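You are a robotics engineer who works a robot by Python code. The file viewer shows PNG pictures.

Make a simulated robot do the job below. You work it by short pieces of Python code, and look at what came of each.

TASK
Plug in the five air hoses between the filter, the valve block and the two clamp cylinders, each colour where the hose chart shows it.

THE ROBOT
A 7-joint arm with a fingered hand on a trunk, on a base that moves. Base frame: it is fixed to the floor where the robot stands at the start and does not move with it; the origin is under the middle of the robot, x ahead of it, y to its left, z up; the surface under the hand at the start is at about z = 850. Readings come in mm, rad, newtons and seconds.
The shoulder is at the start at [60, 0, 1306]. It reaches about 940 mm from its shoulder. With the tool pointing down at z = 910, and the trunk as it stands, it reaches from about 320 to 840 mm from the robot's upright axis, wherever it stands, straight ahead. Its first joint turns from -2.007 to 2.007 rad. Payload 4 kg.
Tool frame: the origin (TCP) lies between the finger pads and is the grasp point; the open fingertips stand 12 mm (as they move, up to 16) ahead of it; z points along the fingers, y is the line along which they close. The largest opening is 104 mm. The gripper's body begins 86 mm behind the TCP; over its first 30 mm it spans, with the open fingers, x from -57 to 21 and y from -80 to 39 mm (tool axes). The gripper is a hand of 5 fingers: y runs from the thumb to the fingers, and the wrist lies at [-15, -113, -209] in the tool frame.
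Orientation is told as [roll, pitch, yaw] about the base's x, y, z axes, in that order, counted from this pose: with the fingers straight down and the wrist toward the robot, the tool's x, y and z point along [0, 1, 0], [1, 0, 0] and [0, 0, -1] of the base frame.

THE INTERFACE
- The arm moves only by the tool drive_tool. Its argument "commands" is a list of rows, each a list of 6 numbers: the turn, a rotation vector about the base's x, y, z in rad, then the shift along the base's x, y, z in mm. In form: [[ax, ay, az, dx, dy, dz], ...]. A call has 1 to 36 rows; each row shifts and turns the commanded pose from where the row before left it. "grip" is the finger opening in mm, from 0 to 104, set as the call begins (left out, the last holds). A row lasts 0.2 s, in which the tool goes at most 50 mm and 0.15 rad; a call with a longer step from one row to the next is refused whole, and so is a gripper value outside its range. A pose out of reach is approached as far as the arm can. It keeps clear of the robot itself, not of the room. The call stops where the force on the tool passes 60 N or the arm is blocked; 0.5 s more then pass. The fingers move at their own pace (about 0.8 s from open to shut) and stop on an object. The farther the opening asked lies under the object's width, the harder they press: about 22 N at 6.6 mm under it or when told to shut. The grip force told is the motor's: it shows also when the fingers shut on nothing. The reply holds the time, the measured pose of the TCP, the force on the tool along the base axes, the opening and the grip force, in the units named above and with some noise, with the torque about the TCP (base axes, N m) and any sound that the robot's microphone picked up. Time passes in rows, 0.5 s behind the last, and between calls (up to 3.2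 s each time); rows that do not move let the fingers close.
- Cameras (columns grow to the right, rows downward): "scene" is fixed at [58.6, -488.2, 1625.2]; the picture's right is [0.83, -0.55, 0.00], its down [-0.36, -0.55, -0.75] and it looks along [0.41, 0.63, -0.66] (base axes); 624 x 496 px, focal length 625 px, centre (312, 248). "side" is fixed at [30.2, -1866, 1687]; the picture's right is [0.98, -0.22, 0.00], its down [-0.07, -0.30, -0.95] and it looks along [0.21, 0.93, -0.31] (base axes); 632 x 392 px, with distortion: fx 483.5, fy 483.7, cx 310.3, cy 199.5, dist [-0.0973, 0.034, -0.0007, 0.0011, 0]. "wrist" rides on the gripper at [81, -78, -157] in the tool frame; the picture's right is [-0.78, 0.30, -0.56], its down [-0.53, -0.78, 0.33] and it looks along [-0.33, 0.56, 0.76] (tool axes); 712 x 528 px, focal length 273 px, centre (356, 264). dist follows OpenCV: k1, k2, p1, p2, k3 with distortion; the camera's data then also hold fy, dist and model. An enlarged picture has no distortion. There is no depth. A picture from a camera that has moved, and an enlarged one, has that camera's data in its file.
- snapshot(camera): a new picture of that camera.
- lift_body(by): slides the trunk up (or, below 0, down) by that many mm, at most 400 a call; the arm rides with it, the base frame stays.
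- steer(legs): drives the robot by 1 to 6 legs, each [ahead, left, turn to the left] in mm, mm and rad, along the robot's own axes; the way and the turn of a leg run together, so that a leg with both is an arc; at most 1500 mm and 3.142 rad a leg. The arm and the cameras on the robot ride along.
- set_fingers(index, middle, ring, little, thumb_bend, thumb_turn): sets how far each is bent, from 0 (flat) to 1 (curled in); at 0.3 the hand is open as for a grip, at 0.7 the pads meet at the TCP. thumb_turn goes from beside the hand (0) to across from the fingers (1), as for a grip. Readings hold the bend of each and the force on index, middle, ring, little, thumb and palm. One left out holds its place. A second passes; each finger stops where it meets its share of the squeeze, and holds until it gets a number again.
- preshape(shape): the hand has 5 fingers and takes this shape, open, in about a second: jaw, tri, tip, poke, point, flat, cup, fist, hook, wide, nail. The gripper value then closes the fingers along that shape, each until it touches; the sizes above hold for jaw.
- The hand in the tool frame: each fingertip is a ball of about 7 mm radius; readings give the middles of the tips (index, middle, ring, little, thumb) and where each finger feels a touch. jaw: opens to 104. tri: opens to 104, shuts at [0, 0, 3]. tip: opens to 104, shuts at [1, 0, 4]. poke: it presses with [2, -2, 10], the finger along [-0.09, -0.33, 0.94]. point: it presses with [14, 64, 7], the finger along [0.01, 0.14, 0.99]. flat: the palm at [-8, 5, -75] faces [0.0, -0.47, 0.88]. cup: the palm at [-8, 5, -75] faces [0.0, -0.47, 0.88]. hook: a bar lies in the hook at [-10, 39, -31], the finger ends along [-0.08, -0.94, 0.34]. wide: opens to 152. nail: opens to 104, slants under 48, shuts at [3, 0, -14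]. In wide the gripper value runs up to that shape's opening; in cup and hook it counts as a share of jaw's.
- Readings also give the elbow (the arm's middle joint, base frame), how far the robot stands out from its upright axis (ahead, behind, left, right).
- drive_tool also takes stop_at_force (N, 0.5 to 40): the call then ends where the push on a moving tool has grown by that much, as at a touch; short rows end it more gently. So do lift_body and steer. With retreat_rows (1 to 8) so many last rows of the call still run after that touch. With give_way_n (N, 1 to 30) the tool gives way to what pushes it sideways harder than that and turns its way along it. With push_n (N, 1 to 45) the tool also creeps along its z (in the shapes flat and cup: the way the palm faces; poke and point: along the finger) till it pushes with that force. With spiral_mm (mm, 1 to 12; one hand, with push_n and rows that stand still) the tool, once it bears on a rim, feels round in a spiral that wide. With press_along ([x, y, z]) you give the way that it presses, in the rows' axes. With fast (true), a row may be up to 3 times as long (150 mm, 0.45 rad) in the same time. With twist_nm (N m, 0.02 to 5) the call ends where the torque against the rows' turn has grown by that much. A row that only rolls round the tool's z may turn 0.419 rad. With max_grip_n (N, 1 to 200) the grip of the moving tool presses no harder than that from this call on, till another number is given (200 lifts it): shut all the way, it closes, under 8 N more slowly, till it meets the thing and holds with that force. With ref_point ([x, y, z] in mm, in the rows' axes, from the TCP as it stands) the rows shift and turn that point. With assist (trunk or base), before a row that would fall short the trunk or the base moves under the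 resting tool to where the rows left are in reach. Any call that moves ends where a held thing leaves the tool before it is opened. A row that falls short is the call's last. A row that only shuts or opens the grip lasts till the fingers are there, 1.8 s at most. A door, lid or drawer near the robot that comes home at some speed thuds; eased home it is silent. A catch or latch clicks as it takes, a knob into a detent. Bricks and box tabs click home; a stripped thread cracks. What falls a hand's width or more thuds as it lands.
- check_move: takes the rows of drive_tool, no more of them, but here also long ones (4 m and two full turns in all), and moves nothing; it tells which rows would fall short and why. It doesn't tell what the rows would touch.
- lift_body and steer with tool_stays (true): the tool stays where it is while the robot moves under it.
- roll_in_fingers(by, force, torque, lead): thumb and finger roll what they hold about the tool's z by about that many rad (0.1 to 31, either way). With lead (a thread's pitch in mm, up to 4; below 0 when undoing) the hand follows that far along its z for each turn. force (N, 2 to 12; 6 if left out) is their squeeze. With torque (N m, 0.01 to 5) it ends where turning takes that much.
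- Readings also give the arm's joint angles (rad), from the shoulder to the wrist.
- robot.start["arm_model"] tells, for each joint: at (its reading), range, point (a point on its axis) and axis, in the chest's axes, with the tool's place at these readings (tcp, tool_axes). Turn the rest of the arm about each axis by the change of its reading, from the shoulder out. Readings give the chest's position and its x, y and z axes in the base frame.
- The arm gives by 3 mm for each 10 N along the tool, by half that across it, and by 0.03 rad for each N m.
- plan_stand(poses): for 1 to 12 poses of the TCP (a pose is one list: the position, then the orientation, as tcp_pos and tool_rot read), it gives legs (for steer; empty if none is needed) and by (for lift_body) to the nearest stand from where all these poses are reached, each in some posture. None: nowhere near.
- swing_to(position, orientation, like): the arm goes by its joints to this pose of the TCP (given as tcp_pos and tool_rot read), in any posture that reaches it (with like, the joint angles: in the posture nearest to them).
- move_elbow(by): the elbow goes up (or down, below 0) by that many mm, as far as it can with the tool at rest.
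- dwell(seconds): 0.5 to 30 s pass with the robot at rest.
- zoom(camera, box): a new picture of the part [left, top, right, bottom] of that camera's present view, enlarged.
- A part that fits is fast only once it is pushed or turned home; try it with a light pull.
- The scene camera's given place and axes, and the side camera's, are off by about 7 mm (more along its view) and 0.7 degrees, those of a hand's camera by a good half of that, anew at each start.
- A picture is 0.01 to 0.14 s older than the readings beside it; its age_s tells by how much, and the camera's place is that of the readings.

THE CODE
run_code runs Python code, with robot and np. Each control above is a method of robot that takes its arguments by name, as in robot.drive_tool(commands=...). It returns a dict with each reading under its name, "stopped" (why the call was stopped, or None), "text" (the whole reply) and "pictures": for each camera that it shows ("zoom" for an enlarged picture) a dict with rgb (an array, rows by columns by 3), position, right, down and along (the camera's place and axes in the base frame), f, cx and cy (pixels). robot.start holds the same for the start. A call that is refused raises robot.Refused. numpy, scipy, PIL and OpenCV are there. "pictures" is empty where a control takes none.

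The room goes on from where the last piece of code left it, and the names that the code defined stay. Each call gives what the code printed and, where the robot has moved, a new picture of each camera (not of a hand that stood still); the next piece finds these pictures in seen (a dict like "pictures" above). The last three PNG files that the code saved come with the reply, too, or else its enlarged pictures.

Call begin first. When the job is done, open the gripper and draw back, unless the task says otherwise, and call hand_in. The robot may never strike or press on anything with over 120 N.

Request:
begin()

```text
The code runs in /workdir/runs/start0.
t: 0.0
tcp_pos: [463.6, -99.9, 1191.5]
tool_rot: [0.001, 0.001, -0.001]
force: [1.1, -0.9, -0.3]
ft_torque: [0.01, 0.0, -0.02]
width: 103.7
grip_force: 0.0
shape: jaw
bend: [0.3, 0.3, 0.3, 0.3, 0.3, 0.97]
finger forces: [0.0, 0.0, 0.0, 0.1, 0.1, 0.0]
fingertips: [[6.3, 58.2, 2.7], [-10.7, 58.5, 4.2], [-27.9, 59.0, -0.3], [-43.6, 57.7, -19.0], [0.1, -59.6, 2.6]]
joint angles: [0.82, 0.209, 0.478, 2.175, 0.644, 0.216, -0.972]
elbow: [109.2, -54.0, 1651.4]
trunk travel left (down, up): [-886.0, 104.0]
robot x, y, heading: [2.8, 3.3, -0.009]
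stands out: [540.0, 276.0, 276.0, 276.0]
chest position: [1.4, -0.4, 1305.9]
chest axes: [[1.0, 0.0, -0.0009], [0.0, 1.0, -0.0002], [0.0009, 0.0002, 1.0]]
at 0 s; pictures: scene, wrist, side
```

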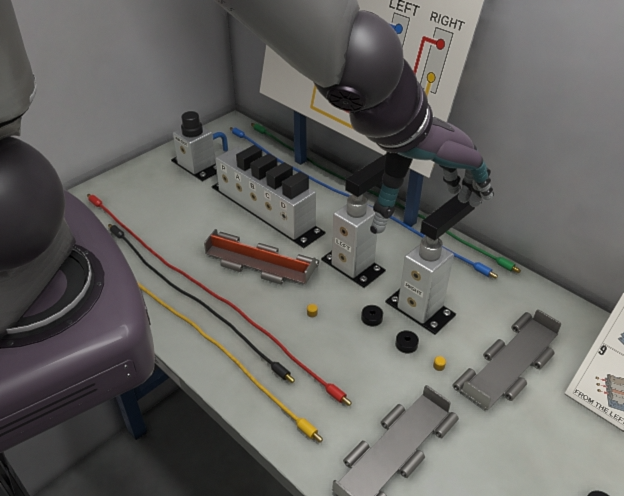

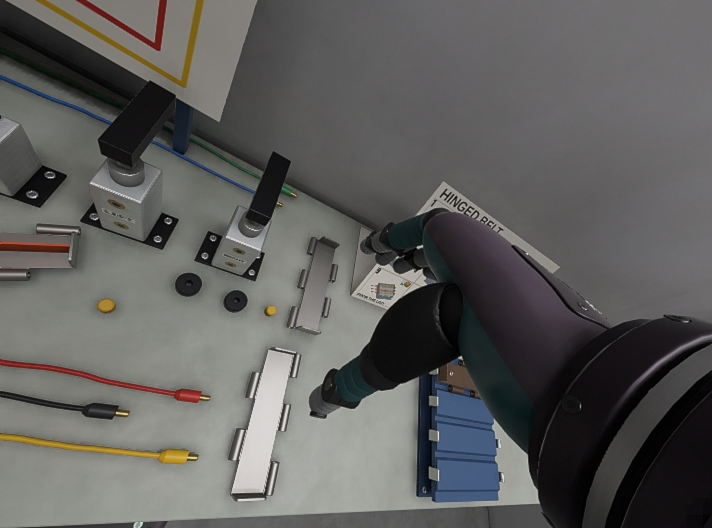

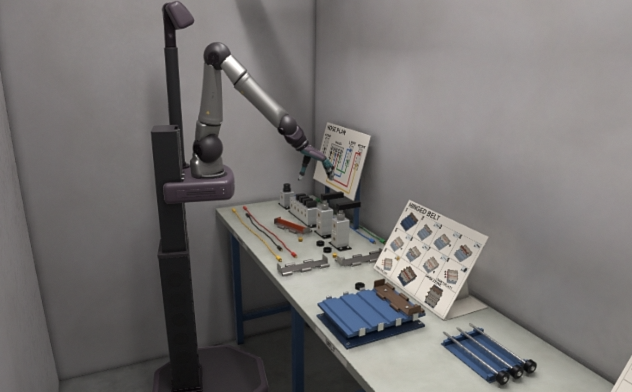

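```python
import numpy as np, cv2
from PIL import Image
print(robot.start.keys())
print(robot.start['arm_model'])
for k,v in robot.start['pictures'].items():
    print(k,{a:b for a,b in v.items() if a!='rgb'})
r=robot.zoom(camera='side',box=[300,110,400,210])
r=robot.zoom(camera='scene',box=[160,100,340,250])
r=robot.zoom(camera='scene',box=[310,170,490,340])
```

```text
dict_keys(['stopped', 'text', 't', 'tcp_pos', 'tool_rot', 'force', 'ft_torque', 'width', 'grip_force', 'shape', 'bend', 'finger forces', 'fingertips', 'joint angles', 'elbow', 'trunk travel left (down, up)', 'robot x, y, heading', 'stands out', 'chest position', 'chest axes', 'pictures', 'arm_model'])
{'at': [0.81978, 0.20892, 0.47857, 2.17451, 0.64333, 0.21677, -0.97128], 'range': [[-1.95477, 1.95477], [-0.31416, 2.70526], [-2.56563, 2.56563], [0.03491, 2.6529], [-2.86234, 2.86234], [-2.00713, 2.00713], [-3.00197, 3.00197]], 'point': [[59.0, -0.3, -99.8], [58.9, -0.3, 0.2], [73.7, -16.3, 102.9], [108.1, -53.5, 342.6], [184.9, -73.4, 263.5], [347.9, -115.6, 95.3], [390.1, -115.6, 39.5]], 'axis': [[0.0009, 0.0002, -1.0], [0.731, 0.6823, 0.0008], [0.1407, -0.1519, 0.9783], [0.3414, 0.935, 0.0961], [0.6852, -0.1776, -0.7064], [0.6591, 0.564, 0.4975], [0.6025, 0.0, -0.7981]], 'slides': [False, False, False, False, False, False, False], 'tcp': [461.6, -100.6, -113.8], 'tool_axes': [[0.0002, 1.0, 0.0002], [1.0, -0.0002, 0.0008], [0.0008, 0.0002, -1.0]]}
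scene {'position': array([  58.6, -488.2, 1625.2]), 'right': array([ 0.8349, -0.5504,  0.    ]), 'down': array([-0.3638, -0.552 , -0.7503]), 'along': array([ 0.4129,  0.6264, -0.6611]), 'f': 625.2, 'cx': 312.0, 'cy': 248.0, 'age_s': 0.133}
wrist {'position': array([ 385.8,  -19. , 1349.6]), 'right': array([ 0.2964, -0.7758,  0.557 ]), 'down': array([-0.7771, -0.535 , -0.3316]), 'along': array([ 0.5552, -0.3346, -0.7614]), 'f': 273.4, 'cx': 356.0, 'cy': 264.0, 'age_s': 0.128}
side {'position': array([   30.2, -1866. ,  1687. ]), 'right': array([ 0.9752, -0.2215,  0.    ]), 'down': array([-0.0677, -0.2979, -0.9522]), 'along': array([ 0.2109,  0.9286, -0.3055]), 'f': 483.5, 'cx': 310.3, 'cy': 199.5, 'fy': 483.7, 'dist': array([-0.0973,  0.034 , -0.0007,  0.0011,  0.    ]), 'model': 'radial', 'age_s': 0.129}
at 0 s; pictures: 002_zoom.png, 003_zoom.png, 004_zoom.png
```

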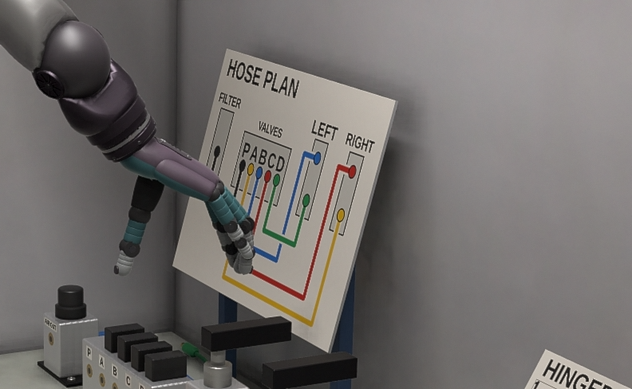

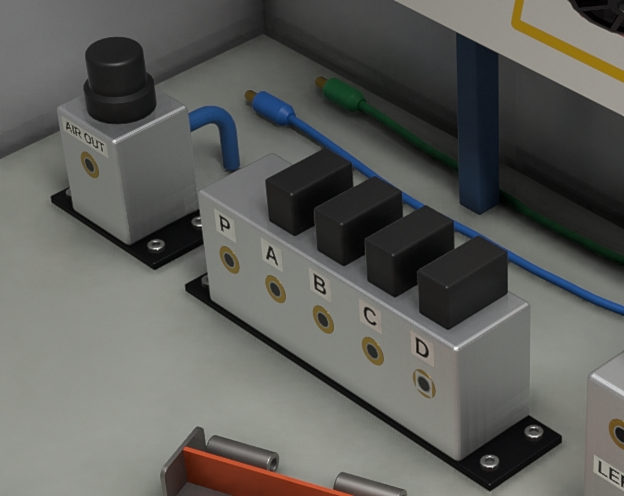

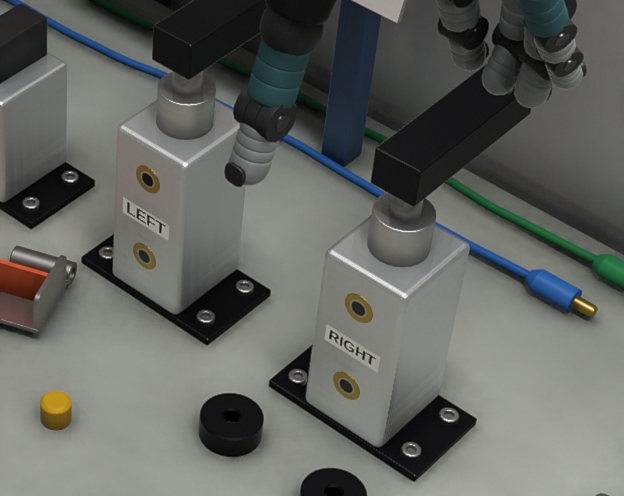

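```python
r=robot.zoom(camera='side',box=[325,120,375,200])
r=robot.zoom(camera='scene',box=[215,160,305,235])
r=robot.zoom(camera='scene',box=[60,170,380,470])
```

```text
at 0 s; pictures: 005_zoom.png, 006_zoom.png, 007_zoom.png
```

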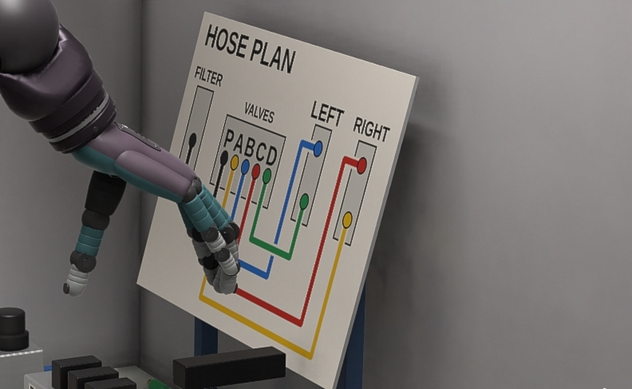

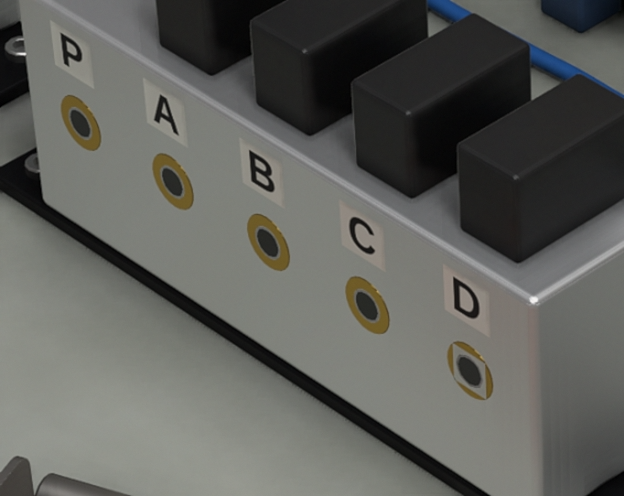

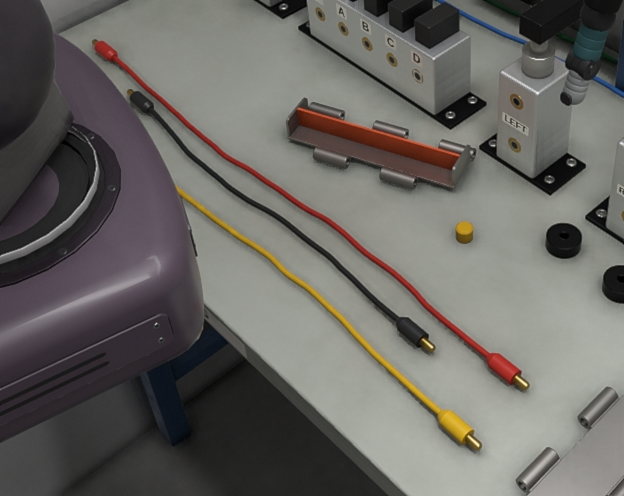

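```python
from scipy.spatial.transform import Rotation as Rot
np.set_printoptions(precision=2,suppress=True,linewidth=160)
def ray(cam,u,v):
    if 'dist' in cam and cam.get('dist') is not None:
        K=np.array([[cam['f'],0,cam['cx']],[0,cam.get('fy',cam['f']),cam['cy']],[0,0,1]])
        p=cv2.undistortPoints(np.array([[[u,v]]],float),K,np.array(cam['dist']))[0,0]
        x,y=p
    else:
        x=(u-cam['cx'])/cam['f'];y=(v-cam['cy'])/cam['f']
    d=cam['along']+x*cam['right']+y*cam['down']
    return np.array(cam['position'],float),d/np.linalg.norm(d)
def onz(cam,u,v,z=850):
    o,d=ray(cam,u,v); return o+d*(z-o[2])/d[2]
def onplane(cam,u,v,p0,n):
    o,d=ray(cam,u,v); return o+d*np.dot(np.array(p0)-o,n)/np.dot(d,n)
def proj(cam,P):
    q=np.array(P,float)-cam['position']
    x,y,z=q@cam['right'],q@cam['down'],q@cam['along']
    if 'dist' in cam and cam.get('dist') is not None:
        K=np.array([[cam['f'],0,cam['cx']],[0,cam.get('fy',cam['f']),cam['cy']],[0,0,1]])
        return cv2.projectPoints(np.array([[x,y,z]],float),np.zeros(3),np.zeros(3),K,np.array(cam['dist']))[0][0,0]
    return np.array([cam['cx']+cam['f']*x/z,cam['cy']+cam['f']*y/z])
def tri(obs):
    A=np.zeros((3,3));b=np.zeros(3);R=[]
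    for cam,u,v in obs:
        o,d=ray(cam,u,v);M=np.eye(3)-np.outer(d,d);A+=M;b+=M@o;R.append((o,M))
    P=np.linalg.solve(A,b)
    return P,[round(float(np.linalg.norm(M@(P-o))),1) for o,M in R]
S0=robot.start['pictures']['scene'];W0=robot.start['pictures']['wrist'];D0=robot.start['pictures']['side']
for n,(u,v) in dict(redL=(95,200),redR=(338,393),blkL=(116,231),blkR=(282,372),yelR=(309,429),bluL=(238,133),bluR=(484,269),grnL=(260,128),grnR=(508,263)).items():
    print(n,onz(S0,u,v,857))
for n,(u,v) in dict(filtbase=(204,180),valvebase=(302,247),valvebaseL=(213,187),leftbase=(361,286),leftbaseL=(325,259),rightbase=(433,334),rightbaseL=(386,301),post1=(301,163),post2=(411,225),corner=(236,110),tableedge=(305,495),tableedge2=(72,187),orange1=(206,252),orange2=(310,283),ycap=(312,313),ycap2=(439,365),disc1=(372,318),disc2=(407,344),belt1=(487,410),belt1b=(558,330),belt2=(448,412),belt2b=(425,395)).items():
    print(n,onz(S0,u,v,850))
for n,a,b in [('LEFT top',(344,231),(116,204)),('LEFT bot',(343,258),(121,225)),('R top',(413.5,275),(237,251)),('R bot',(410,302),(231,264)),('redtip',(351,403),(210,398)),('blktip',(293,381),(130,414)),('yeltip',(322,441),(199,458)),('ycap',(312,308),(107,304)),('ycap2',(440,361),(271,310))]:
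    print(n,tri([(S0,*a),(W0,*b)]))
```

```text
redL [250.87 606.28 857.  ]
redR [392.74 -50.81 857.  ]
blkL [251.7  487.74 857.  ]
blkR [343.8   27.15 857.  ]
yelR [324.11 -77.8  857.  ]
bluL [618.13 676.51 857.  ]
bluR [764.19  22.7  857.  ]
grnL [672.59 667.81 857.  ]
grnR [811.88  10.21 857.  ]
filtbase [470.94 557.25 850.  ]
valvebase [528.64 259.03 850.  ]
valvebaseL [475.53 523.71 850.  ]
leftbase [559.04 114.79 850.  ]
leftbaseL [545.88 207.61 850.  ]
rightbase [590.52 -37.93 850.  ]
rightbaseL [572.99  62.1  850.  ]
post1 [679.31 497.81 850.  ]
post2 [742.01 196.51 850.  ]
corner [671.44 787.12 850.  ]
tableedge [ 268.95 -152.64  850.  ]
tableedge2 [227.24 687.39 850.  ]
orange1 [371.77 345.54 850.  ]
orange2 [488.44 170.3  850.  ]
ycap [451.99 108.6  850.  ]
ycap2 [556.13 -90.41 850.  ]
disc1 [529.16  44.24 850.  ]
disc2 [541.81 -30.85 850.  ]
belt1 [ 559.08 -189.81  850.  ]
belt1b [ 766.63 -143.8   850.  ]
belt2 [ 509.57 -161.22  850.  ]
belt2b [ 501.28 -120.62  850.  ]
LEFT top (array([529.09, 127.32, 981.11]), [2.6, 2.6])
LEFT bot (array([531.64, 129.75, 919.21]), [2.9, 2.9])
R top (array([559.41,  -7.65, 975.67]), [1.6, 1.6])
R bot (array([560.72,  -9.32, 918.62]), [3.1, 3.1])
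redtip (array([390.35, -88.25, 879.21]), [1.9, 1.9])
blktip (array([343.72, -12.34, 878.52]), [3.8, 3.8])
yeltip (array([ 323.99, -114.3 ,  876.16]), [2.4, 2.4])
ycap (array([442.52,  86.51, 887.29]), [4.3, 4.3])
ycap2 (array([ 540.33, -104.39,  886.1 ]), [1.0, 1.0])
at 0 s; pictures: none, as the robot has not moved
```

```python
import time, pickle, os
R0=np.array([[0,1,0],[1,0,0],[0,0,-1.]]).T
def rpy2R(r): return Rot.from_euler('xyz',r).as_matrix()@R0
def R2rpy(R): return Rot.from_matrix(R@R0.T).as_euler('xyz')
def Rx(a): return Rot.from_rotvec([np.radians(a),0,0]).as_matrix()
def Ry(a): return Rot.from_rotvec([0,np.radians(a),0]).as_matrix()
def Rz(a): return Rot.from_rotvec([0,0,np.radians(a)]).as_matrix()
class St: pass
st=St(); st.r=robot.start
def upd(r):
    st.r=r; return r
def P(): return np.array(st.r['tcp_pos'],float)
def RR(): return rpy2R(st.r['tool_rot'])
def show(r=None,tag=''):
    r=r or st.r
    print(tag,'t',r['t'],'p',r['tcp_pos'],'rot',r['tool_rot'],'F',r['force'],'w',r['width'],'g',r['grip_force'],'stop',r['stopped'])
def mkrows(p0,Ra,p1,Rb,step=40,rstep=0.12,nmin=1):
    rv=Rot.from_matrix(Rb@Ra.T).as_rotvec(); d=np.array(p1,float)-p0
    n=max(nmin,int(np.ceil(np.linalg.norm(d)/step)),int(np.ceil(np.linalg.norm(rv)/rstep)))
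    return [list(map(float,np.r_[rv/n,d/n]))]*n
def drive(rows,**kw):
    for i in range(0,len(rows),36):
        r=upd(robot.drive_tool(commands=rows[i:i+36],**kw))
        if r['stopped']: break
    return r
def goto(p=None,R=None,step=40,rstep=0.12,quiet=False,**kw):
    p=P() if p is None else np.array(p,float); R=RR() if R is None else R
    r=drive(mkrows(P(),RR(),p,R,step,rstep),**kw)
    if not quiet: show(r)
    return r
def chk(p,R):
    rv=Rot.from_matrix(R@RR().T).as_rotvec(); d=np.array(p,float)-P()
    return robot.check_move(commands=[list(map(float,np.r_[rv,d]))])['text']
views={}
print(chk([400,-100,1250],R0))
r=goto([420,-150,1260],R0)
print(r['text']); print(r['pictures'].keys())
```

```text
every row is in reach
fingertips at the last pose, as now bent (base frame): [[457.0, -94.0, 1247.0], [458.0, -111.0, 1247.0], [458.0, -128.0, 1251.0], [456.0, -143.0, 1270.0], [340.0, -100.0, 1248.0]]
 t 1.2 p [420.3, -146.9, 1258.4] rot [0.001, -0.001, -0.001] F [0.1, -0.7, 0.7] w 103.7 g 0.0 stop None
t: 1.2
tcp_pos: [420.3, -146.9, 1258.4]
tool_rot: [0.001, -0.001, -0.001]
force: [0.1, -0.7, 0.7]
ft_torque: [-0.01, -0.04, -0.01]
width: 103.7
grip_force: 0.0
shape: jaw
bend: [0.3, 0.3, 0.3, 0.3, 0.3, 0.97]
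finger forces: [0.0, 0.0, 0.0, 0.0, 0.0, 0.1]
fingertips: [[6.3, 58.2, 2.7], [-10.7, 58.5, 4.2], [-27.9, 59.0, -0.3], [-43.6, 57.7, -19.0], [0.1, -59.6, 2.6]]
joint angles: [0.993, -0.002, 0.405, 2.138, 0.689, 0.553, -1.101]
elbow: [58.5, 0.1, 1654.7]
joints allow a turn about the tool's z of: [0.175, -3.316]
trunk travel left (down, up): [-886.0, 104.0]
robot x, y, heading: [2.8, 3.3, -0.009]
stands out: [496.0, 276.0, 276.0, 276.0]
chest position: [1.2, -0.3, 1305.9]
chest axes: [[1.0, 0.0, -0.0007], [0.0, 1.0, -0.0003], [0.0007, 0.0003, 1.0]]
dict_keys([])
at 1 s; pictures: scene, wrist, side
```

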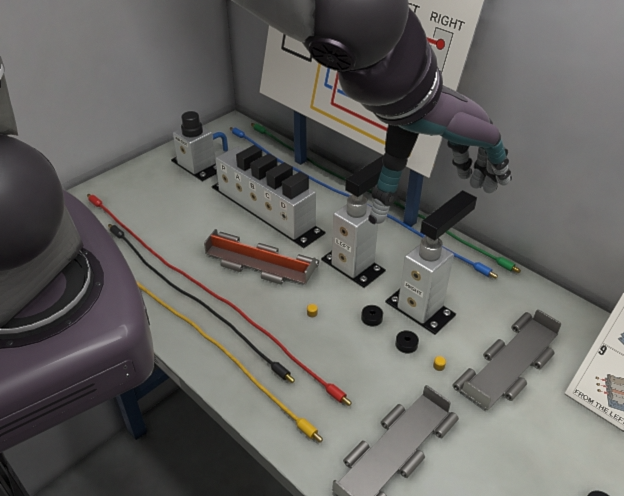

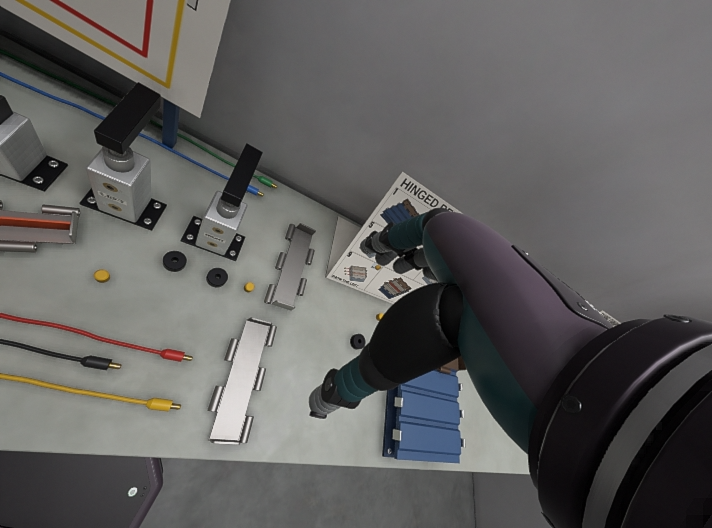

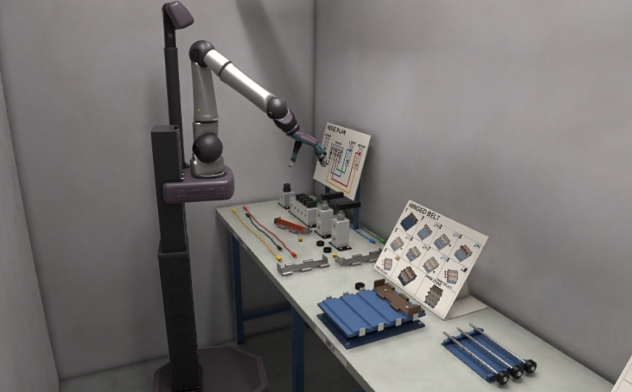

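```python
def snap(name,cam='wrist'):
    r=robot.snapshot(camera=cam); c=r['pictures'][cam]; c=dict(c)
    c['tcp']=P(); c['R']=RR(); views[name]=c; return c
def zoom(cam,box,name=None):
    r=robot.zoom(camera=cam,box=[float(b) for b in box]); c=dict(r['pictures']['zoom']); c['tcp']=P(); c['R']=RR()
    if name: views[name]=c
    return c
def save(c,name,scale=1):
    im=Image.fromarray(c['rgb'] if isinstance(c,dict) else c)
    if scale!=1: im=im.resize((int(im.width*scale),int(im.height*scale)),Image.LANCZOS)
    im.save(name+'.png')
views['w0']=dict(W0,tcp=np.array(robot.start['tcp_pos']),R=rpy2R(robot.start['tool_rot']))
snap('w1')
r=robot.zoom(camera='side',box=[320,120,380,200])
print(chk([480,150,1200],R0))
goto([480,150,1200],R0); upd(robot.dwell(seconds=0.5)); save(snap('w2'),'w2')
print(chk([480,400,1200],R0))
goto([480,400,1200],R0); upd(robot.dwell(seconds=0.5)); save(snap('w3'),'w3')
print(st.r['text'])
```

```text
every row is in reach
fingertips at the last pose, as now bent (base frame): [[537.0, 153.0, 1199.0], [538.0, 136.0, 1198.0], [538.0, 119.0, 1202.0], [536.0, 104.0, 1221.0], [420.0, 146.0, 1200.0]]
 t 3.4 p [478.9, 145.6, 1200.5] rot [-0.004, 0.001, 0.0] F [0.2, 0.0, -1.6] w 103.7 g 0.0 stop None
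every row is in reach
fingertips at the last pose, as now bent (base frame): [[538.0, 406.0, 1198.0], [539.0, 389.0, 1197.0], [539.0, 373.0, 1201.0], [537.0, 358.0, 1220.0], [421.0, 400.0, 1199.0]]
 t 6.5 p [478.7, 399.5, 1197.1] rot [-0.002, 0.001, 0.0] F [-0.1, 0.5, -0.2] w 103.7 g 0.0 stop None
t: 7.0
tcp_pos: [478.8, 399.5, 1197.1]
tool_rot: [-0.002, 0.001, 0.0]
force: [0.1, -1.6, -0.2]
mean force: [-0.09, -0.59, -0.02]
ft_torque: [0.02, -0.02, 0.01]
width: 103.7
grip_force: 0.0
shape: jaw
bend: [0.3, 0.3, 0.3, 0.3, 0.3, 0.97]
finger forces: [0.0, 0.0, 0.0, 0.0, 0.1, 0.1]
fingertips: [[6.3, 58.2, 2.7], [-10.7, 58.5, 4.2], [-27.9, 59.0, -0.3], [-43.6, 57.7, -19.0], [0.1, -59.6, 2.6]]
joint angles: [-0.483, 0.663, 0.599, 1.555, -1.173, 0.937, 1.62]
elbow: [253.8, 99.5, 1583.5]
trunk travel left (down, up): [-886.0, 104.0]
robot x, y, heading: [2.8, 3.3, -0.009]
stands out: [555.0, 276.0, 431.0, 276.0]
chest position: [1.4, 1.5, 1305.7]
chest axes: [[1.0, 0.0, -0.0013], [0.0, 1.0, -0.0018], [0.0013, 0.0018, 1.0]]
at 7 s; pictures: scene, wrist, side, w2.png, w3.png
```

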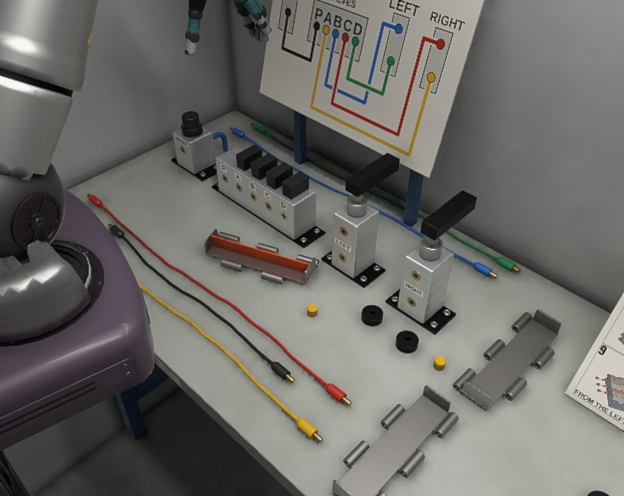

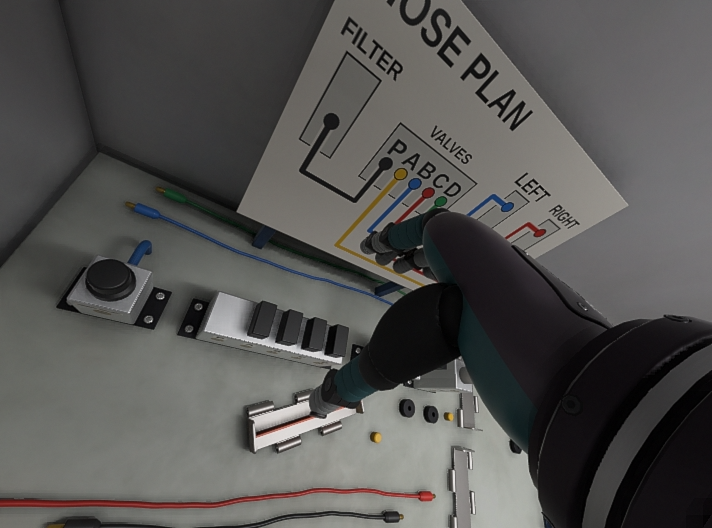

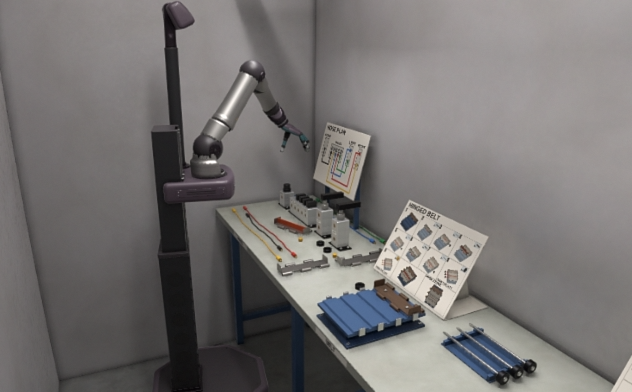

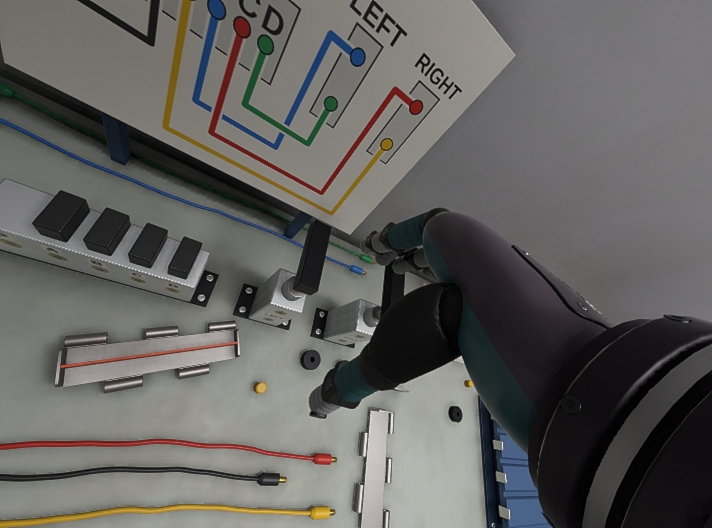

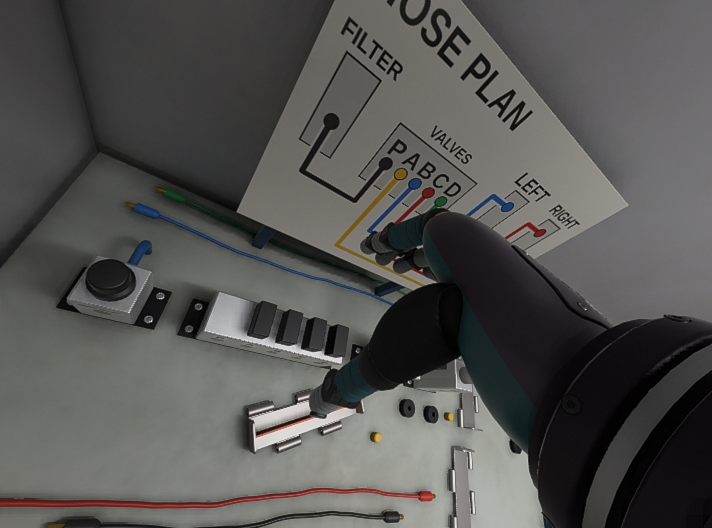

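```python
S=S0;w0=views['w0'];w1=views['w1'];w2=views['w2'];w3=views['w3']
print('ycap',tri([(w0,107,304),(w1,101,275),(w2,260,387),(w3,376,437)]))
print('redtip',tri([(w0,210,398),(w1,193,358),(w2,337,459),(w3,436,496)]))
print('blktip',tri([(w0,130,414),(w1,121,365),(w2,287,479),(w3,404,517)]))
print('chartBR',tri([(w0,219,121),(w1,200,118),(w2,335,250),(S,428,177)]))
print('chartBL',tri([(w3,237,212),(S,260,93),(D0,313,178)]))
print('chartTR',tri([(w3,628,206),(w2,515,55),(D0,370,135)]))
print('filtertop',tri([(w3,108,279),(S,191,116)]))
print('valve1top',tri([(w3,262,319),(w2,59,212),(S,249,152)]))
print('valve4top',tri([(w3,337,338),(w2,187,255),(S,295,178)]))
print('clampL front',tri([(w0,115,149),(w1,107,138),(S,352,180)]))
print('clampL back',tri([(w0,162,88),(w1,149,89),(S,393,155)]))
print('clampR front',tri([(w0,258,215),(w1,232,194),(S,428,220)]))
print('clampR back',tri([(w0,282,157),(w1,254,148),(S,470,194)]))
print('blueLtip',tri([(w3,126,205),(S,231,128)]))
print('grnLtip',tri([(w3,156,190),(S,252,124)]))
print('blueRtip',tri([(w1,264,195),(w2,366,273),(S,497,276)]))
print('grnRtip',tri([(w1,278,187),(w0,297,196),(S,520,269)]))
print('corner',tri([(w3,99,152),(S,236,110)]))
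print('post2',tri([(w1,170,146),(w0,180,153),(w2,289,237),(S,411,225)]))
print('post1',tri([(w3,257,247),(w2,120,164),(S,301,163)]))
for u,v in [(0,0+267),(50,212),(99,152),(170,183),(230,210)]: print('w3 edge',onz(w3,u,v,865))
for u,v in [(200,135),(280,190),(335,215)]: print('w1 edge',onz(w1,u,v,865))
for u,v in [(10,451),(200,460),(400,467),(520,473)]: print('w1 front edge',onz(w1,u,v,865))
```

```text
ycap (array([447.11,  90.86, 860.67]), [2.5, 1.1, 0.8, 2.0])
redtip (array([391.45, -91.79, 860.6 ]), [0.8, 0.9, 0.2, 1.5])
blktip (array([344.89, -12.62, 861.34]), [1.9, 2.2, 0.2, 2.1])
chartBR (array([ 674.82,  108.28, 1028.21]), [10.7, 10.3, 28.7, 11.0])
chartBL (array([ 593.95,  516.8 , 1028.59]), [4.9, 7.1, 11.6])
chartTR (array([ 754.15,  129.54, 1308.4 ]), [3.3, 3.0, 1.6])
filtertop (array([468.79, 574.77, 996.2 ]), [0.4, 0.4])
valve1top (array([511.39, 411.27, 979.33]), [4.1, 7.0, 4.4])
valve4top (array([539.21, 292.31, 977.87]), [6.4, 9.2, 5.2])
clampL front (array([ 531.35,  117.5 , 1085.93]), [1.5, 0.3, 1.8])
clampL back (array([ 623.22,  137.62, 1085.32]), [0.7, 0.5, 0.3])
clampR front (array([ 567.3 ,   -8.33, 1076.07]), [2.9, 1.2, 1.8])
clampR back (array([ 668.59,   11.26, 1067.27]), [1.2, 1.0, 2.1])
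blueLtip (array([590.49, 653.67, 890.46]), [0.3, 0.3])
grnLtip (array([637.76, 642.28, 890.62]), [1.2, 1.2])
blueRtip (array([747.54, -20.97, 878.01]), [6.3, 3.6, 4.2])
grnRtip (array([772.49, -40.21, 899.98]), [2.1, 2.3, 2.2])
corner (array([644.52, 731.55, 883.73]), [0.2, 0.2])
post2 (array([717.97, 170.65, 871.01]), [4.1, 3.9, 4.2, 5.8])
post1 (array([657.54, 464.89, 870.16]), [4.8, 7.1, 5.1])
w3 edge [453.09 700.23 865.  ]
w3 edge [537.92 715.52 865.  ]
w3 edge [653.96 741.55 865.  ]
w3 edge [674.73 645.15 865.  ]
w3 edge [694.45 545.92 865.  ]
w1 edge [790.19 149.74 865.  ]
w1 edge [796.33 -48.21 865.  ]
w1 edge [ 837.93 -197.86  865.  ]
w1 front edge [226.42  25.65 865.  ]
w1 front edge [ 269.52 -181.36  865.  ]
w1 front edge [ 357.15 -580.54  865.  ]
w1 front edge [  454.6  -1044.78   865.  ]
at 7 s; pictures: none, as the robot has not moved
```

```python
Rv=Rz(12)@Ry(-20)@R0
print(chk([400,470,1120],Rv))
goto([400,470,1120],Rv); upd(robot.dwell(seconds=0.5)); c=snap('w4')
print(st.r['joint angles'],st.r['elbow'],c['position'])
```

```text
every row is in reach
fingertips at the last pose, as now bent (base frame): [[454.0, 489.0, 1141.0], [459.0, 472.0, 1141.0], [461.0, 455.0, 1144.0], [456.0, 439.0, 1162.0], [348.0, 459.0, 1102.0]]
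 t 8.5 p [401.6, 469.8, 1125.1] rot [-0.001, -0.354, 0.214] F [0.6, 0.1, -0.4] w 103.7 g 0.1 stop None
[-0.878, 0.792, 0.407, 1.751, -1.806, 0.988, 2.309] [218.4, 195.8, 1553.4] [ 259.   521.5 1245.9]
at 9 s; pictures: scene, wrist, side
```

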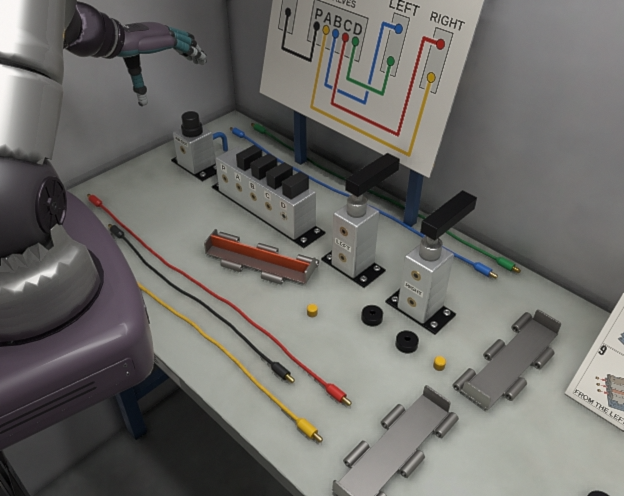

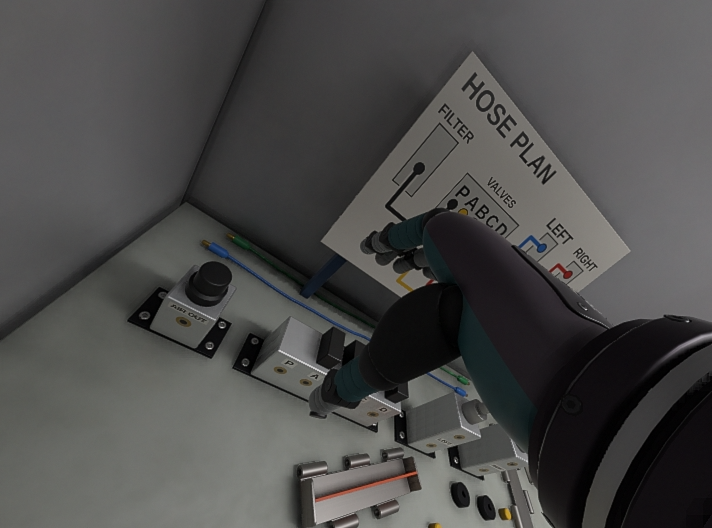

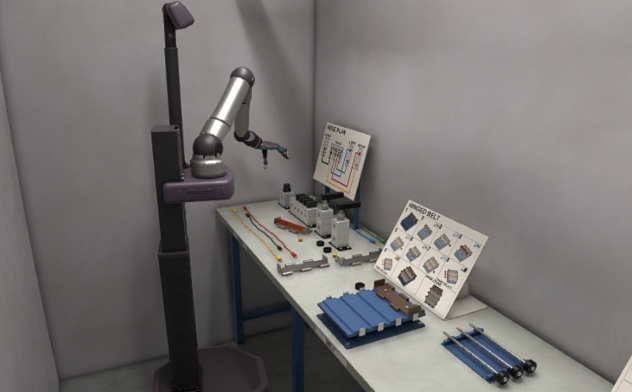

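```python
w4=views['w4']
print(tri([(w4,183,321),(S,182.5,149)]),tri([(w4,280,369),(S,226,178)]),tri([(w4,306,381),(S,239.5,187)]),tri([(w4,383,421),(S,283,216)]))
c=zoom('wrist',[130,270,249,358]); print({a:b for a,b in c.items() if a!='rgb'},c['rgb'].shape)
print({a:b for a,b in w4.items() if a!='rgb'})
c=zoom('side',[270,170,375,235]); print({a:b for a,b in c.items() if a!='rgb'},c['rgb'].shape)
c=zoom('scene',[160,110,264,193]); print({a:b for a,b in c.items() if a!='rgb'},c['rgb'].shape)
```

```text
(array([439.2 , 574.89, 927.91]), [1.8, 1.8]) (array([471.69, 448.12, 916.44]), [2.6, 2.6]) (array([480.4 , 408.1 , 915.86]), [2.1, 2.1]) (array([498.  , 275.25, 925.13]), [1.9, 1.9])
{'position': array([ 259. ,  521.5, 1245.9]), 'right': array([ 0.25, -0.74,  0.62]), 'down': array([-0.48, -0.65, -0.58]), 'along': array([ 0.84, -0.16, -0.52]), 'f': 1635.6, 'cx': 1352.2, 'cy': -35.2, 'age_s': 0.108, 'tcp': array([ 401.6,  470. , 1125. ]), 'R': array([[-0.21,  0.92,  0.34],
       [ 0.98,  0.2 ,  0.07],
       [ 0.  ,  0.35, -0.94]])} (528, 712, 3)
{'position': array([ 259. ,  521.5, 1245.9]), 'right': array([ 0.25, -0.74,  0.62]), 'down': array([-0.48, -0.65, -0.58]), 'along': array([ 0.84, -0.16, -0.52]), 'f': 273.4, 'cx': 356.0, 'cy': 264.0, 'age_s': 0.108, 'tcp': array([ 401.6,  470. , 1125. ]), 'R': array([[-0.21,  0.92,  0.34],
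       [ 0.98,  0.2 ,  0.07],
       [ 0.  ,  0.35, -0.94]])}
{'position': array([   30.2, -1866. ,  1687. ]), 'right': array([ 0.98, -0.22,  0.  ]), 'down': array([-0.07, -0.3 , -0.95]), 'along': array([ 0.21,  0.93, -0.31]), 'f': 2892.9, 'cx': 242.6, 'cy': 176.5, 'age_s': 0.109, 'tcp': array([ 401.6,  470. , 1125. ]), 'R': array([[-0.21,  0.92,  0.34],
       [ 0.98,  0.2 ,  0.07],
       [ 0.  ,  0.35, -0.94]])} (389, 632, 3)
{'position': array([  58.6, -488.2, 1625.2]), 'right': array([ 0.83, -0.55,  0.  ]), 'down': array([-0.36, -0.55, -0.75]), 'along': array([ 0.41,  0.63, -0.66]), 'f': 3736.0, 'cx': 909.6, 'cy': 824.7, 'age_s': 0.112, 'tcp': array([ 401.6,  470. , 1125. ]), 'R': array([[-0.21,  0.92,  0.34],
       [ 0.98,  0.2 ,  0.07],
       [ 0.  ,  0.35, -0.94]])} (496, 624, 3)
at 9 s; pictures: 027_zoom.png, 028_zoom.png, 029_zoom.png
```

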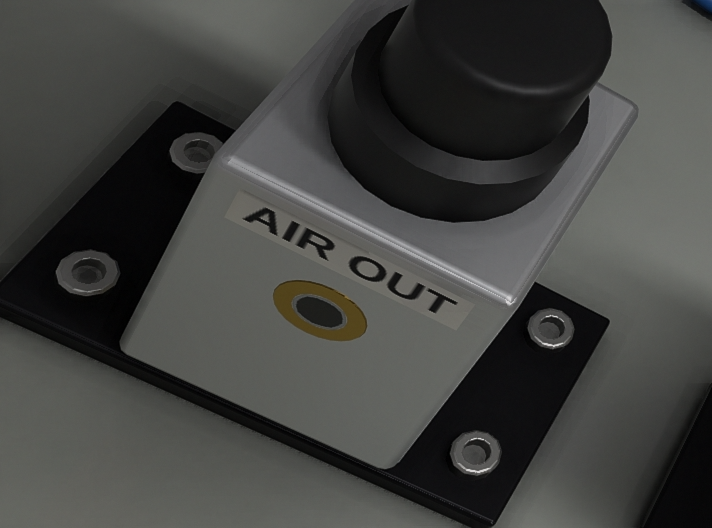

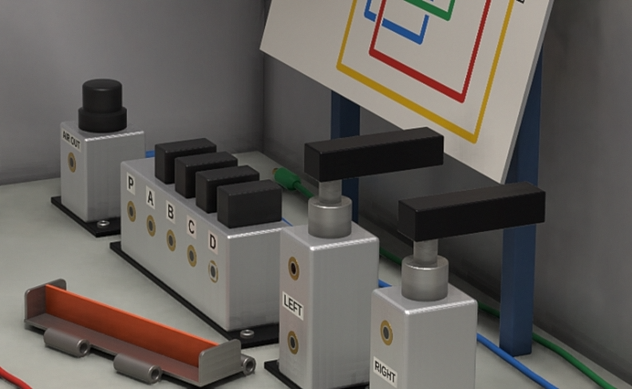

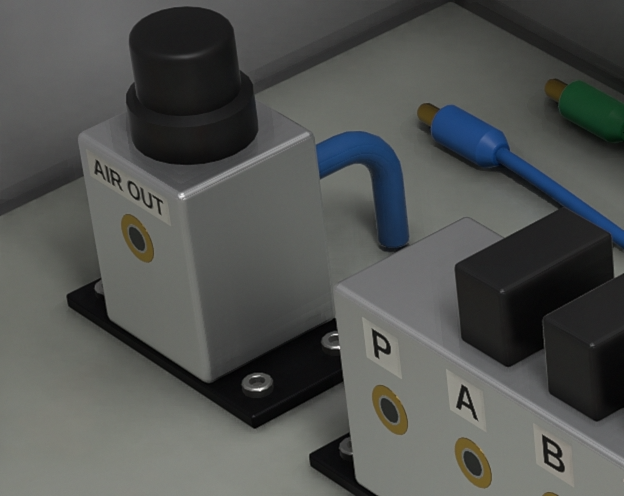

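```python
PORT0=dict(F=[439,575,926],P=[469,449,914],A=[478,408,914],B=[487,367,914],C=[496,326,914],D=[504,285,914],LT=[529,127,970],LB=[529,127,910],RT=[559,-8,970],RB=[559,-8,910])
SIZE=dict(scene=(624,496),side=(632,392),wrist=(712,528))
def zoomat(cam,u,v,k=6,name=None):
    W,H=SIZE[cam]; w,h=W/k,H/k
    l=min(max(u-w/2,0),W-w); t=min(max(v-h/2,0),H-h)
    return zoom(cam,[l,t,l+w,t+h],name)
def rings(c):
    rgb=c['rgb']; g=cv2.GaussianBlur(rgb,(0,0),0.8).astype(float)
    R_,G_,B_=g[...,0],g[...,1],g[...,2]
    m=((R_-B_)/(R_+B_+10)>0.2)&(G_>0.65*R_)&(G_<1.02*R_)&(R_>35)
    m=cv2.morphologyEx(m.astype(np.uint8),cv2.MORPH_CLOSE,np.ones((3,3)))
    cs,h=cv2.findContours(m,cv2.RETR_CCOMP,cv2.CHAIN_APPROX_NONE)
    out=[]
    if h is None: return out
    for k,cc in enumerate(cs):
        if h[0,k,3]<0 and h[0,k,2]>=0 and len(cc)>25:
            e=cv2.fitEllipse(cc); A=cv2.contourArea(cc); Ae=np.pi*e[1][0]*e[1][1]/4
            if abs(A/Ae-1)<0.03 and cv2.contourArea(cv2.convexHull(cc))<1.08*A:
                out.append((e[0][0]+.5,e[0][1]+.5,e[1]))
    return out
OBS=[]  # (view, cam, point, xn, yn, camdata)
def addobs(view,camname,pt,c,u,v):
    OBS.append(dict(view=view,cam=camname,pt=pt,xy=np.array([(u-c['cx'])/c['f'],(v-c['cy'])/c['f']]),pos=c['position'].copy(),ax=np.array([c['right'],c['down'],c['along']]).T))
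def clean():
    for f in os.listdir('.'):
        if f.endswith('_zoom.png'):
            try: os.remove(f)
            except: pass
def obsports(view,camname,full,guess=None,tol=9):
    W,H=SIZE[camname]
    for n,p in PORT0.items():
        if (np.array(p)-full['position'])@full['along']<50: continue
        uv=np.array(guess[n],float) if guess else proj(full,p)
        if not(5<uv[0]<W-5 and 5<uv[1]<H-5): continue
        c=zoomat(camname,*uv)
        o,d=ray(full,*uv); q=proj(c,o+d*500)
        rs=rings(c)
        if not rs: print(n,'none');continue
        b=min(rs,key=lambda r:np.hypot(r[0]-q[0],r[1]-q[1])); dd=np.hypot(b[0]-q[0],b[1]-q[1])/6
        if dd<tol: addobs(view,camname,n,c,b[0],b[1]); print(n,round(dd,1),np.round(b[2],1),end=' | ')
        else: print(n,'far',round(dd,1))
    print()
obsports('scene','scene',S0,dict(F=(182.5,149),P=(226,178),A=(239.5,187),B=(253.5,196),C=(268,206),D=(283,216),LT=(344,231),LB=(343,258),RT=(413.5,275),RB=(410,302)),tol=4)
gs=dict(F=(72,162),P=(131,211),A=(151,225),B=(171,240),C=(192,255),D=(213,271),LT=(293,268),LB=(293,342),RT=(386,331),RB=(385,408))
obsports('side','side',D0,{k:(270+u/6,170+v/6) for k,(u,v) in gs.items()},tol=2.5)
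obsports('w4','wrist',w4)
```

```text
F 0.9 [22.2 51.4] | P 1.1 [25.2 53.8] | A 0.7 [26.4 54.3] | B 0.6 [27.6 55.2] | C 0.4 [28.8 56.4] | D far 17.6
LT 0.5 [37.7 64.1] | LB 0.5 [34.2 61.2] | RT 2.6 [43.  69.2] | RB 1.8 [39.2 67. ] | 
F none
P far 46.8
A far 24.6
B far 38.7
C far 34.6
D far 30.4
LT 0.2 [ 8.3 23.1] | LB far 15.4
RT 0.5 [ 9.7 24.2] | RB far 12.2

F 1.2 [49.5 98.4] | P 1.8 [40.2 79.3] | A 1.0 [37.6 75.6] | B far 26.6
C far 22.2
D 1.8 [30.7 68.5] | LT far 16.7
LB far 15.0
RT far 12.5
RB far 11.0
at 9 s; pictures: 057_zoom.png, 058_zoom.png, 059_zoom.png
```

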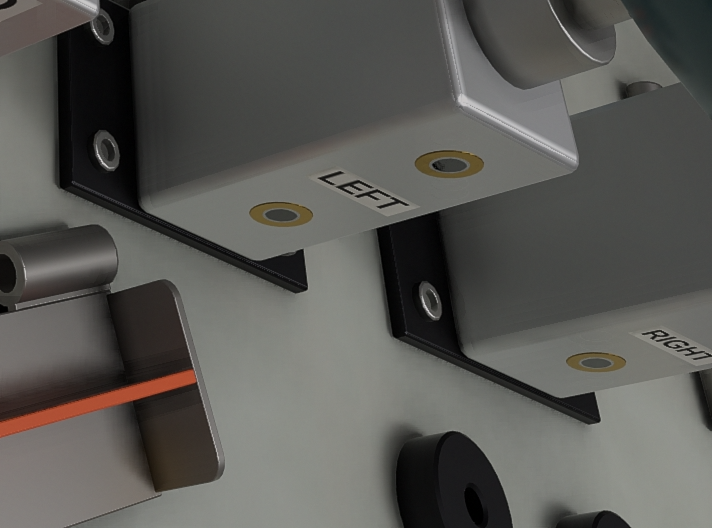

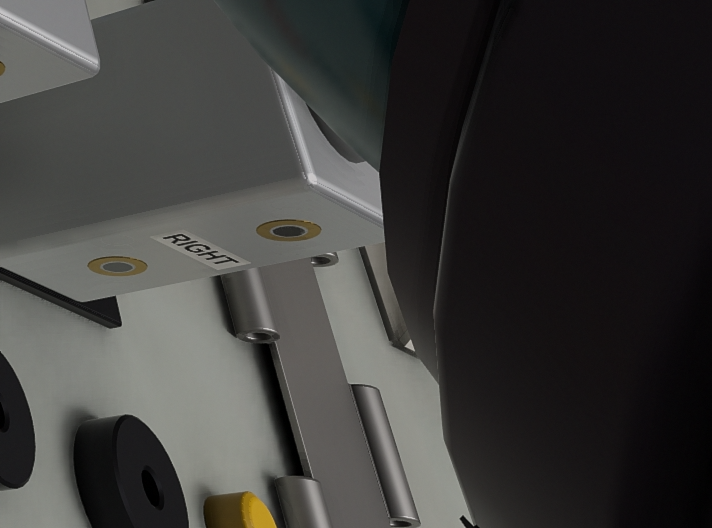

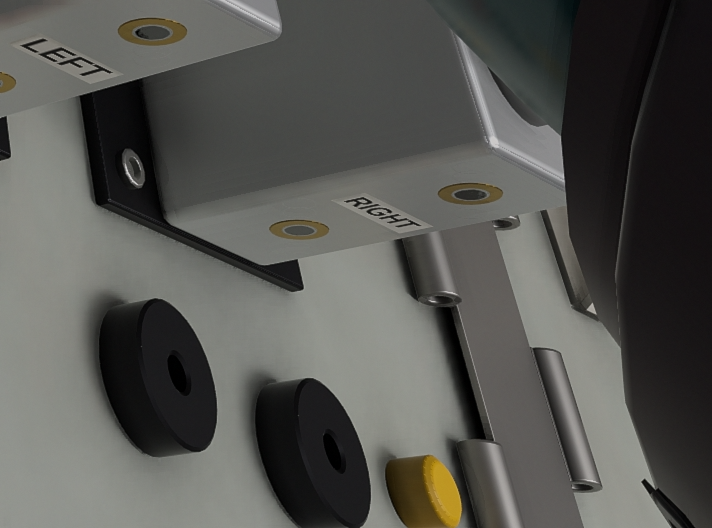

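```python
def rings(c,th=0.17):
    rgb=c['rgb']; g=cv2.GaussianBlur(rgb,(0,0),0.8).astype(float)
    R_,G_,B_=g[...,0],g[...,1],g[...,2]
    m=((R_-B_)/(R_+B_+10)>th)&(G_>0.65*R_)&(G_<1.02*R_)&(R_>35)
    m0=m.astype(np.uint8)
    m=cv2.dilate(m0,np.ones((7,7)))
    n,lab=cv2.connectedComponents(m)
    out=[]
    for k in range(1,n):
        ys,xs=np.nonzero((lab==k)&(m0>0))
        if len(xs)<30: continue
        if xs.min()<2 or ys.min()<2 or xs.max()>rgb.shape[1]-3 or ys.max()>rgb.shape[0]-3: continue
        hull=cv2.convexHull(np.c_[xs,ys].astype(np.int32))
        if len(hull)<6: continue
        mm=np.zeros(m.shape,np.uint8); cv2.fillConvexPoly(mm,hull,1)
        cc=cv2.findContours(mm,cv2.RETR_EXTERNAL,cv2.CHAIN_APPROX_NONE)[0][0]
        e=cv2.fitEllipse(cc); A=cv2.contourArea(cc); Ae=np.pi*e[1][0]*e[1][1]/4
        cu,cv=int(round(e[0][0])),int(round(e[0][1]))
        if not(0<=cu<m.shape[1] and 0<=cv<m.shape[0]): continue
        if abs(A/Ae-1)<0.025 and m0[cv,cu]==0 and len(xs)<0.88*mm.sum():
            out.append((e[0][0]+.5,e[0][1]+.5,e[1]))
    return out
OBS=[]
obsports('scene','scene',S0,dict(F=(182.5,149),P=(226,178),A=(239.5,187),B=(253.5,196),C=(268,206),D=(283,216),LT=(344,231),LB=(343,258),RT=(413.5,275),RB=(410,302)),tol=4)
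obsports('side','side',D0,{k:(270+u/6,170+v/6) for k,(u,v) in gs.items()},tol=2.5)
obsports('w4','wrist',w4,tol=18)
def tri_obs(n,sel=None):
    A=np.zeros((3,3));b=np.zeros(3)
    k=0
    for o in OBS:
        if o['pt']!=n or (sel and not sel(o)): continue
        d=o['ax']@np.r_[o['xy'],1]; d/=np.linalg.norm(d); M=np.eye(3)-np.outer(d,d); A+=M;b+=M@o['pos'];k+=1
    return np.linalg.solve(A,b) if k>1 else None
for n in PORT0: print(n,tri_obs(n,lambda o:o['cam']!='side'))
save(np.zeros((8,8,3),np.uint8),'blank')
```

```text
F 0.9 [23.2 52.1] | P 1.1 [26.5 53.9] | A 0.7 [27.5 55.1] | B 0.6 [28.5 56.2] | C 0.4 [29.8 57.3] | D 0.9 [30.9 57.7] | LT 0.5 [38.7 64.6] | LB 0.5 [35.4 62.1] | RT 2.6 [44.1 70.5] | RB 1.8 [40.4 67.7] | 
F far 40.6
P far 28.5
A far 24.5
B far 20.7
C far 16.9
D far 13.2
LT 0.2 [ 9.3 23.2] | LB 0.3 [ 9.  22.8] | RT 0.4 [11.1 24.1] | RB 0.7 [10.1 24.2] | 
F 1.2 [50.5 99.2] | P 1.8 [41.1 79.9] | A 1.0 [38.6 76.4] | B far 26.6
C far 22.2
D 1.7 [31.9 69.3] | LT 16.6 [27.2 68. ] | LB 14.9 [24.1 62.1] | RT 12.5 [20.6 63.7] | RB 11.0 [18.5 58.5] | 
F [439.38 574.08 926.37]
P [469.45 447.05 916.98]
A [478.64 407.22 915.87]
B None
C None
D [505.96 286.71 913.29]
LT [537.16 145.63 960.  ]
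LB [537.23 145.93 901.23]
RT [568.98   0.18 958.46]
RB [569.06   0.64 899.57]
at 9 s; pictures: blank.png
```

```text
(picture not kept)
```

```python
for n in PORT0:
    p=tri_obs(n,lambda o:o['cam']!='side')
    if p is not None: PORT0[n]=p
PORT0['B']=PORT0['A']*2/3+PORT0['D']/3; PORT0['C']=PORT0['A']/3+PORT0['D']*2/3
for n,(u,v) in gs.items():
    if n in 'FPABCD':
        c=zoomat('side',270+u/6,170+v/6); rs=rings(c,0.12); o,d=ray(D0,270+u/6,170+v/6); q=proj(c,o+500*d)
        if rs:
            b=min(rs,key=lambda r:np.hypot(r[0]-q[0],r[1]-q[1]))
            if np.hypot(b[0]-q[0],b[1]-q[1])<8: addobs('side','side',n,c,b[0],b[1]); print(n,b)
poses=[([390,330,1050],Rz(12)@Ry(-10)@R0),([400,180,1060],Rz(35)@Ry(-10)@R0),([430,20,1080],Rz(12)@Ry(-10)@R0),([420,-100,1080],Rz(35)@Ry(0)@R0)]
for i,(p,R) in enumerate(poses):
    t=chk(p,R); print(t.split('\n')[0])
    if not t.startswith('every'): continue
    goto(p,R); upd(robot.dwell(seconds=0.6)); c=snap('w%d'%(5+i)); print(st.r['joint angles']); obsports('w%d'%(5+i),'wrist',c,tol=7); save(c,'w%d'%(5+i))
```

```text
A (315.51483154296875, 195.41632080078125, (8.193799018859863, 21.080507278442383))
B (315.5827331542969, 195.242431640625, (8.15415096282959, 21.053503036499023))
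C (315.1878967285156, 195.98423767089844, (8.926116943359375, 21.427127838134766))
every row is in reach
 t 10.3 p [389.0, 331.3, 1047.9] rot [0.0, -0.167, 0.209] F [-0.3, -0.5, 1.0] w 103.7 g 0.0 stop None
[-0.658, 0.766, 0.377, 2.098, -2.07, 0.822, 2.585]
F far 9.7
P 5.0 [54.3 96.5] | A 4.3 [51.8 89.3] | B 3.7 [48.8 83.7] | C 3.4 [45.8 80. ] | D 3.2 [42.8 76.7] | LT none
LB none
RT none
RB none

every row is in reach
 t 12.5 p [400.6, 179.6, 1060.8] rot [0.002, -0.179, 0.612] F [0.4, -0.1, -0.6] w 103.7 g 0.1 stop None
[0.541, 0.93, 0.932, 2.419, -2.859, 0.698, 2.117]
F far 12.2
P far 8.8
A far 8.2
B far 7.6
C far 7.2
D 6.9 [51.1 77. ] | LT far 33.0
LB 6.1 [46.8 75.1] | RT 6.5 [50.  91.4] | RB 6.0 [41.9 79.6] | 
every row is in reach
 t 15.3 p [428.7, 19.6, 1080.8] rot [-0.005, -0.17, 0.212] F [0.1, 0.8, -0.1] w 103.7 g 0.0 stop None
[1.145, 0.988, 1.114, 2.468, -2.69, 0.689, 1.854]
B far 19.2
C far 16.3
D far 14.0
LT far 9.7
LB far 8.8
RT 6.7 [47.5 76.5] | RB 6.3 [39.1 69.3] | 
every row is in reach
 t 17.2 p [419.6, -100.6, 1081.8] rot [0.005, -0.004, 0.609] F [-1.2, -0.3, -0.7] w 103.7 g 0.0 stop None
[1.21, 0.674, 0.728, 2.168, -2.433, -0.284, 1.22]
B far 13.0
C far 11.8
D far 10.8
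LT far 9.1
LB far 8.1
RT far 7.3
RB 6.7 [41.8 67.8] |
at 18 s; pictures: scene, wrist, side, w6.png, w7.png, w8.png
```

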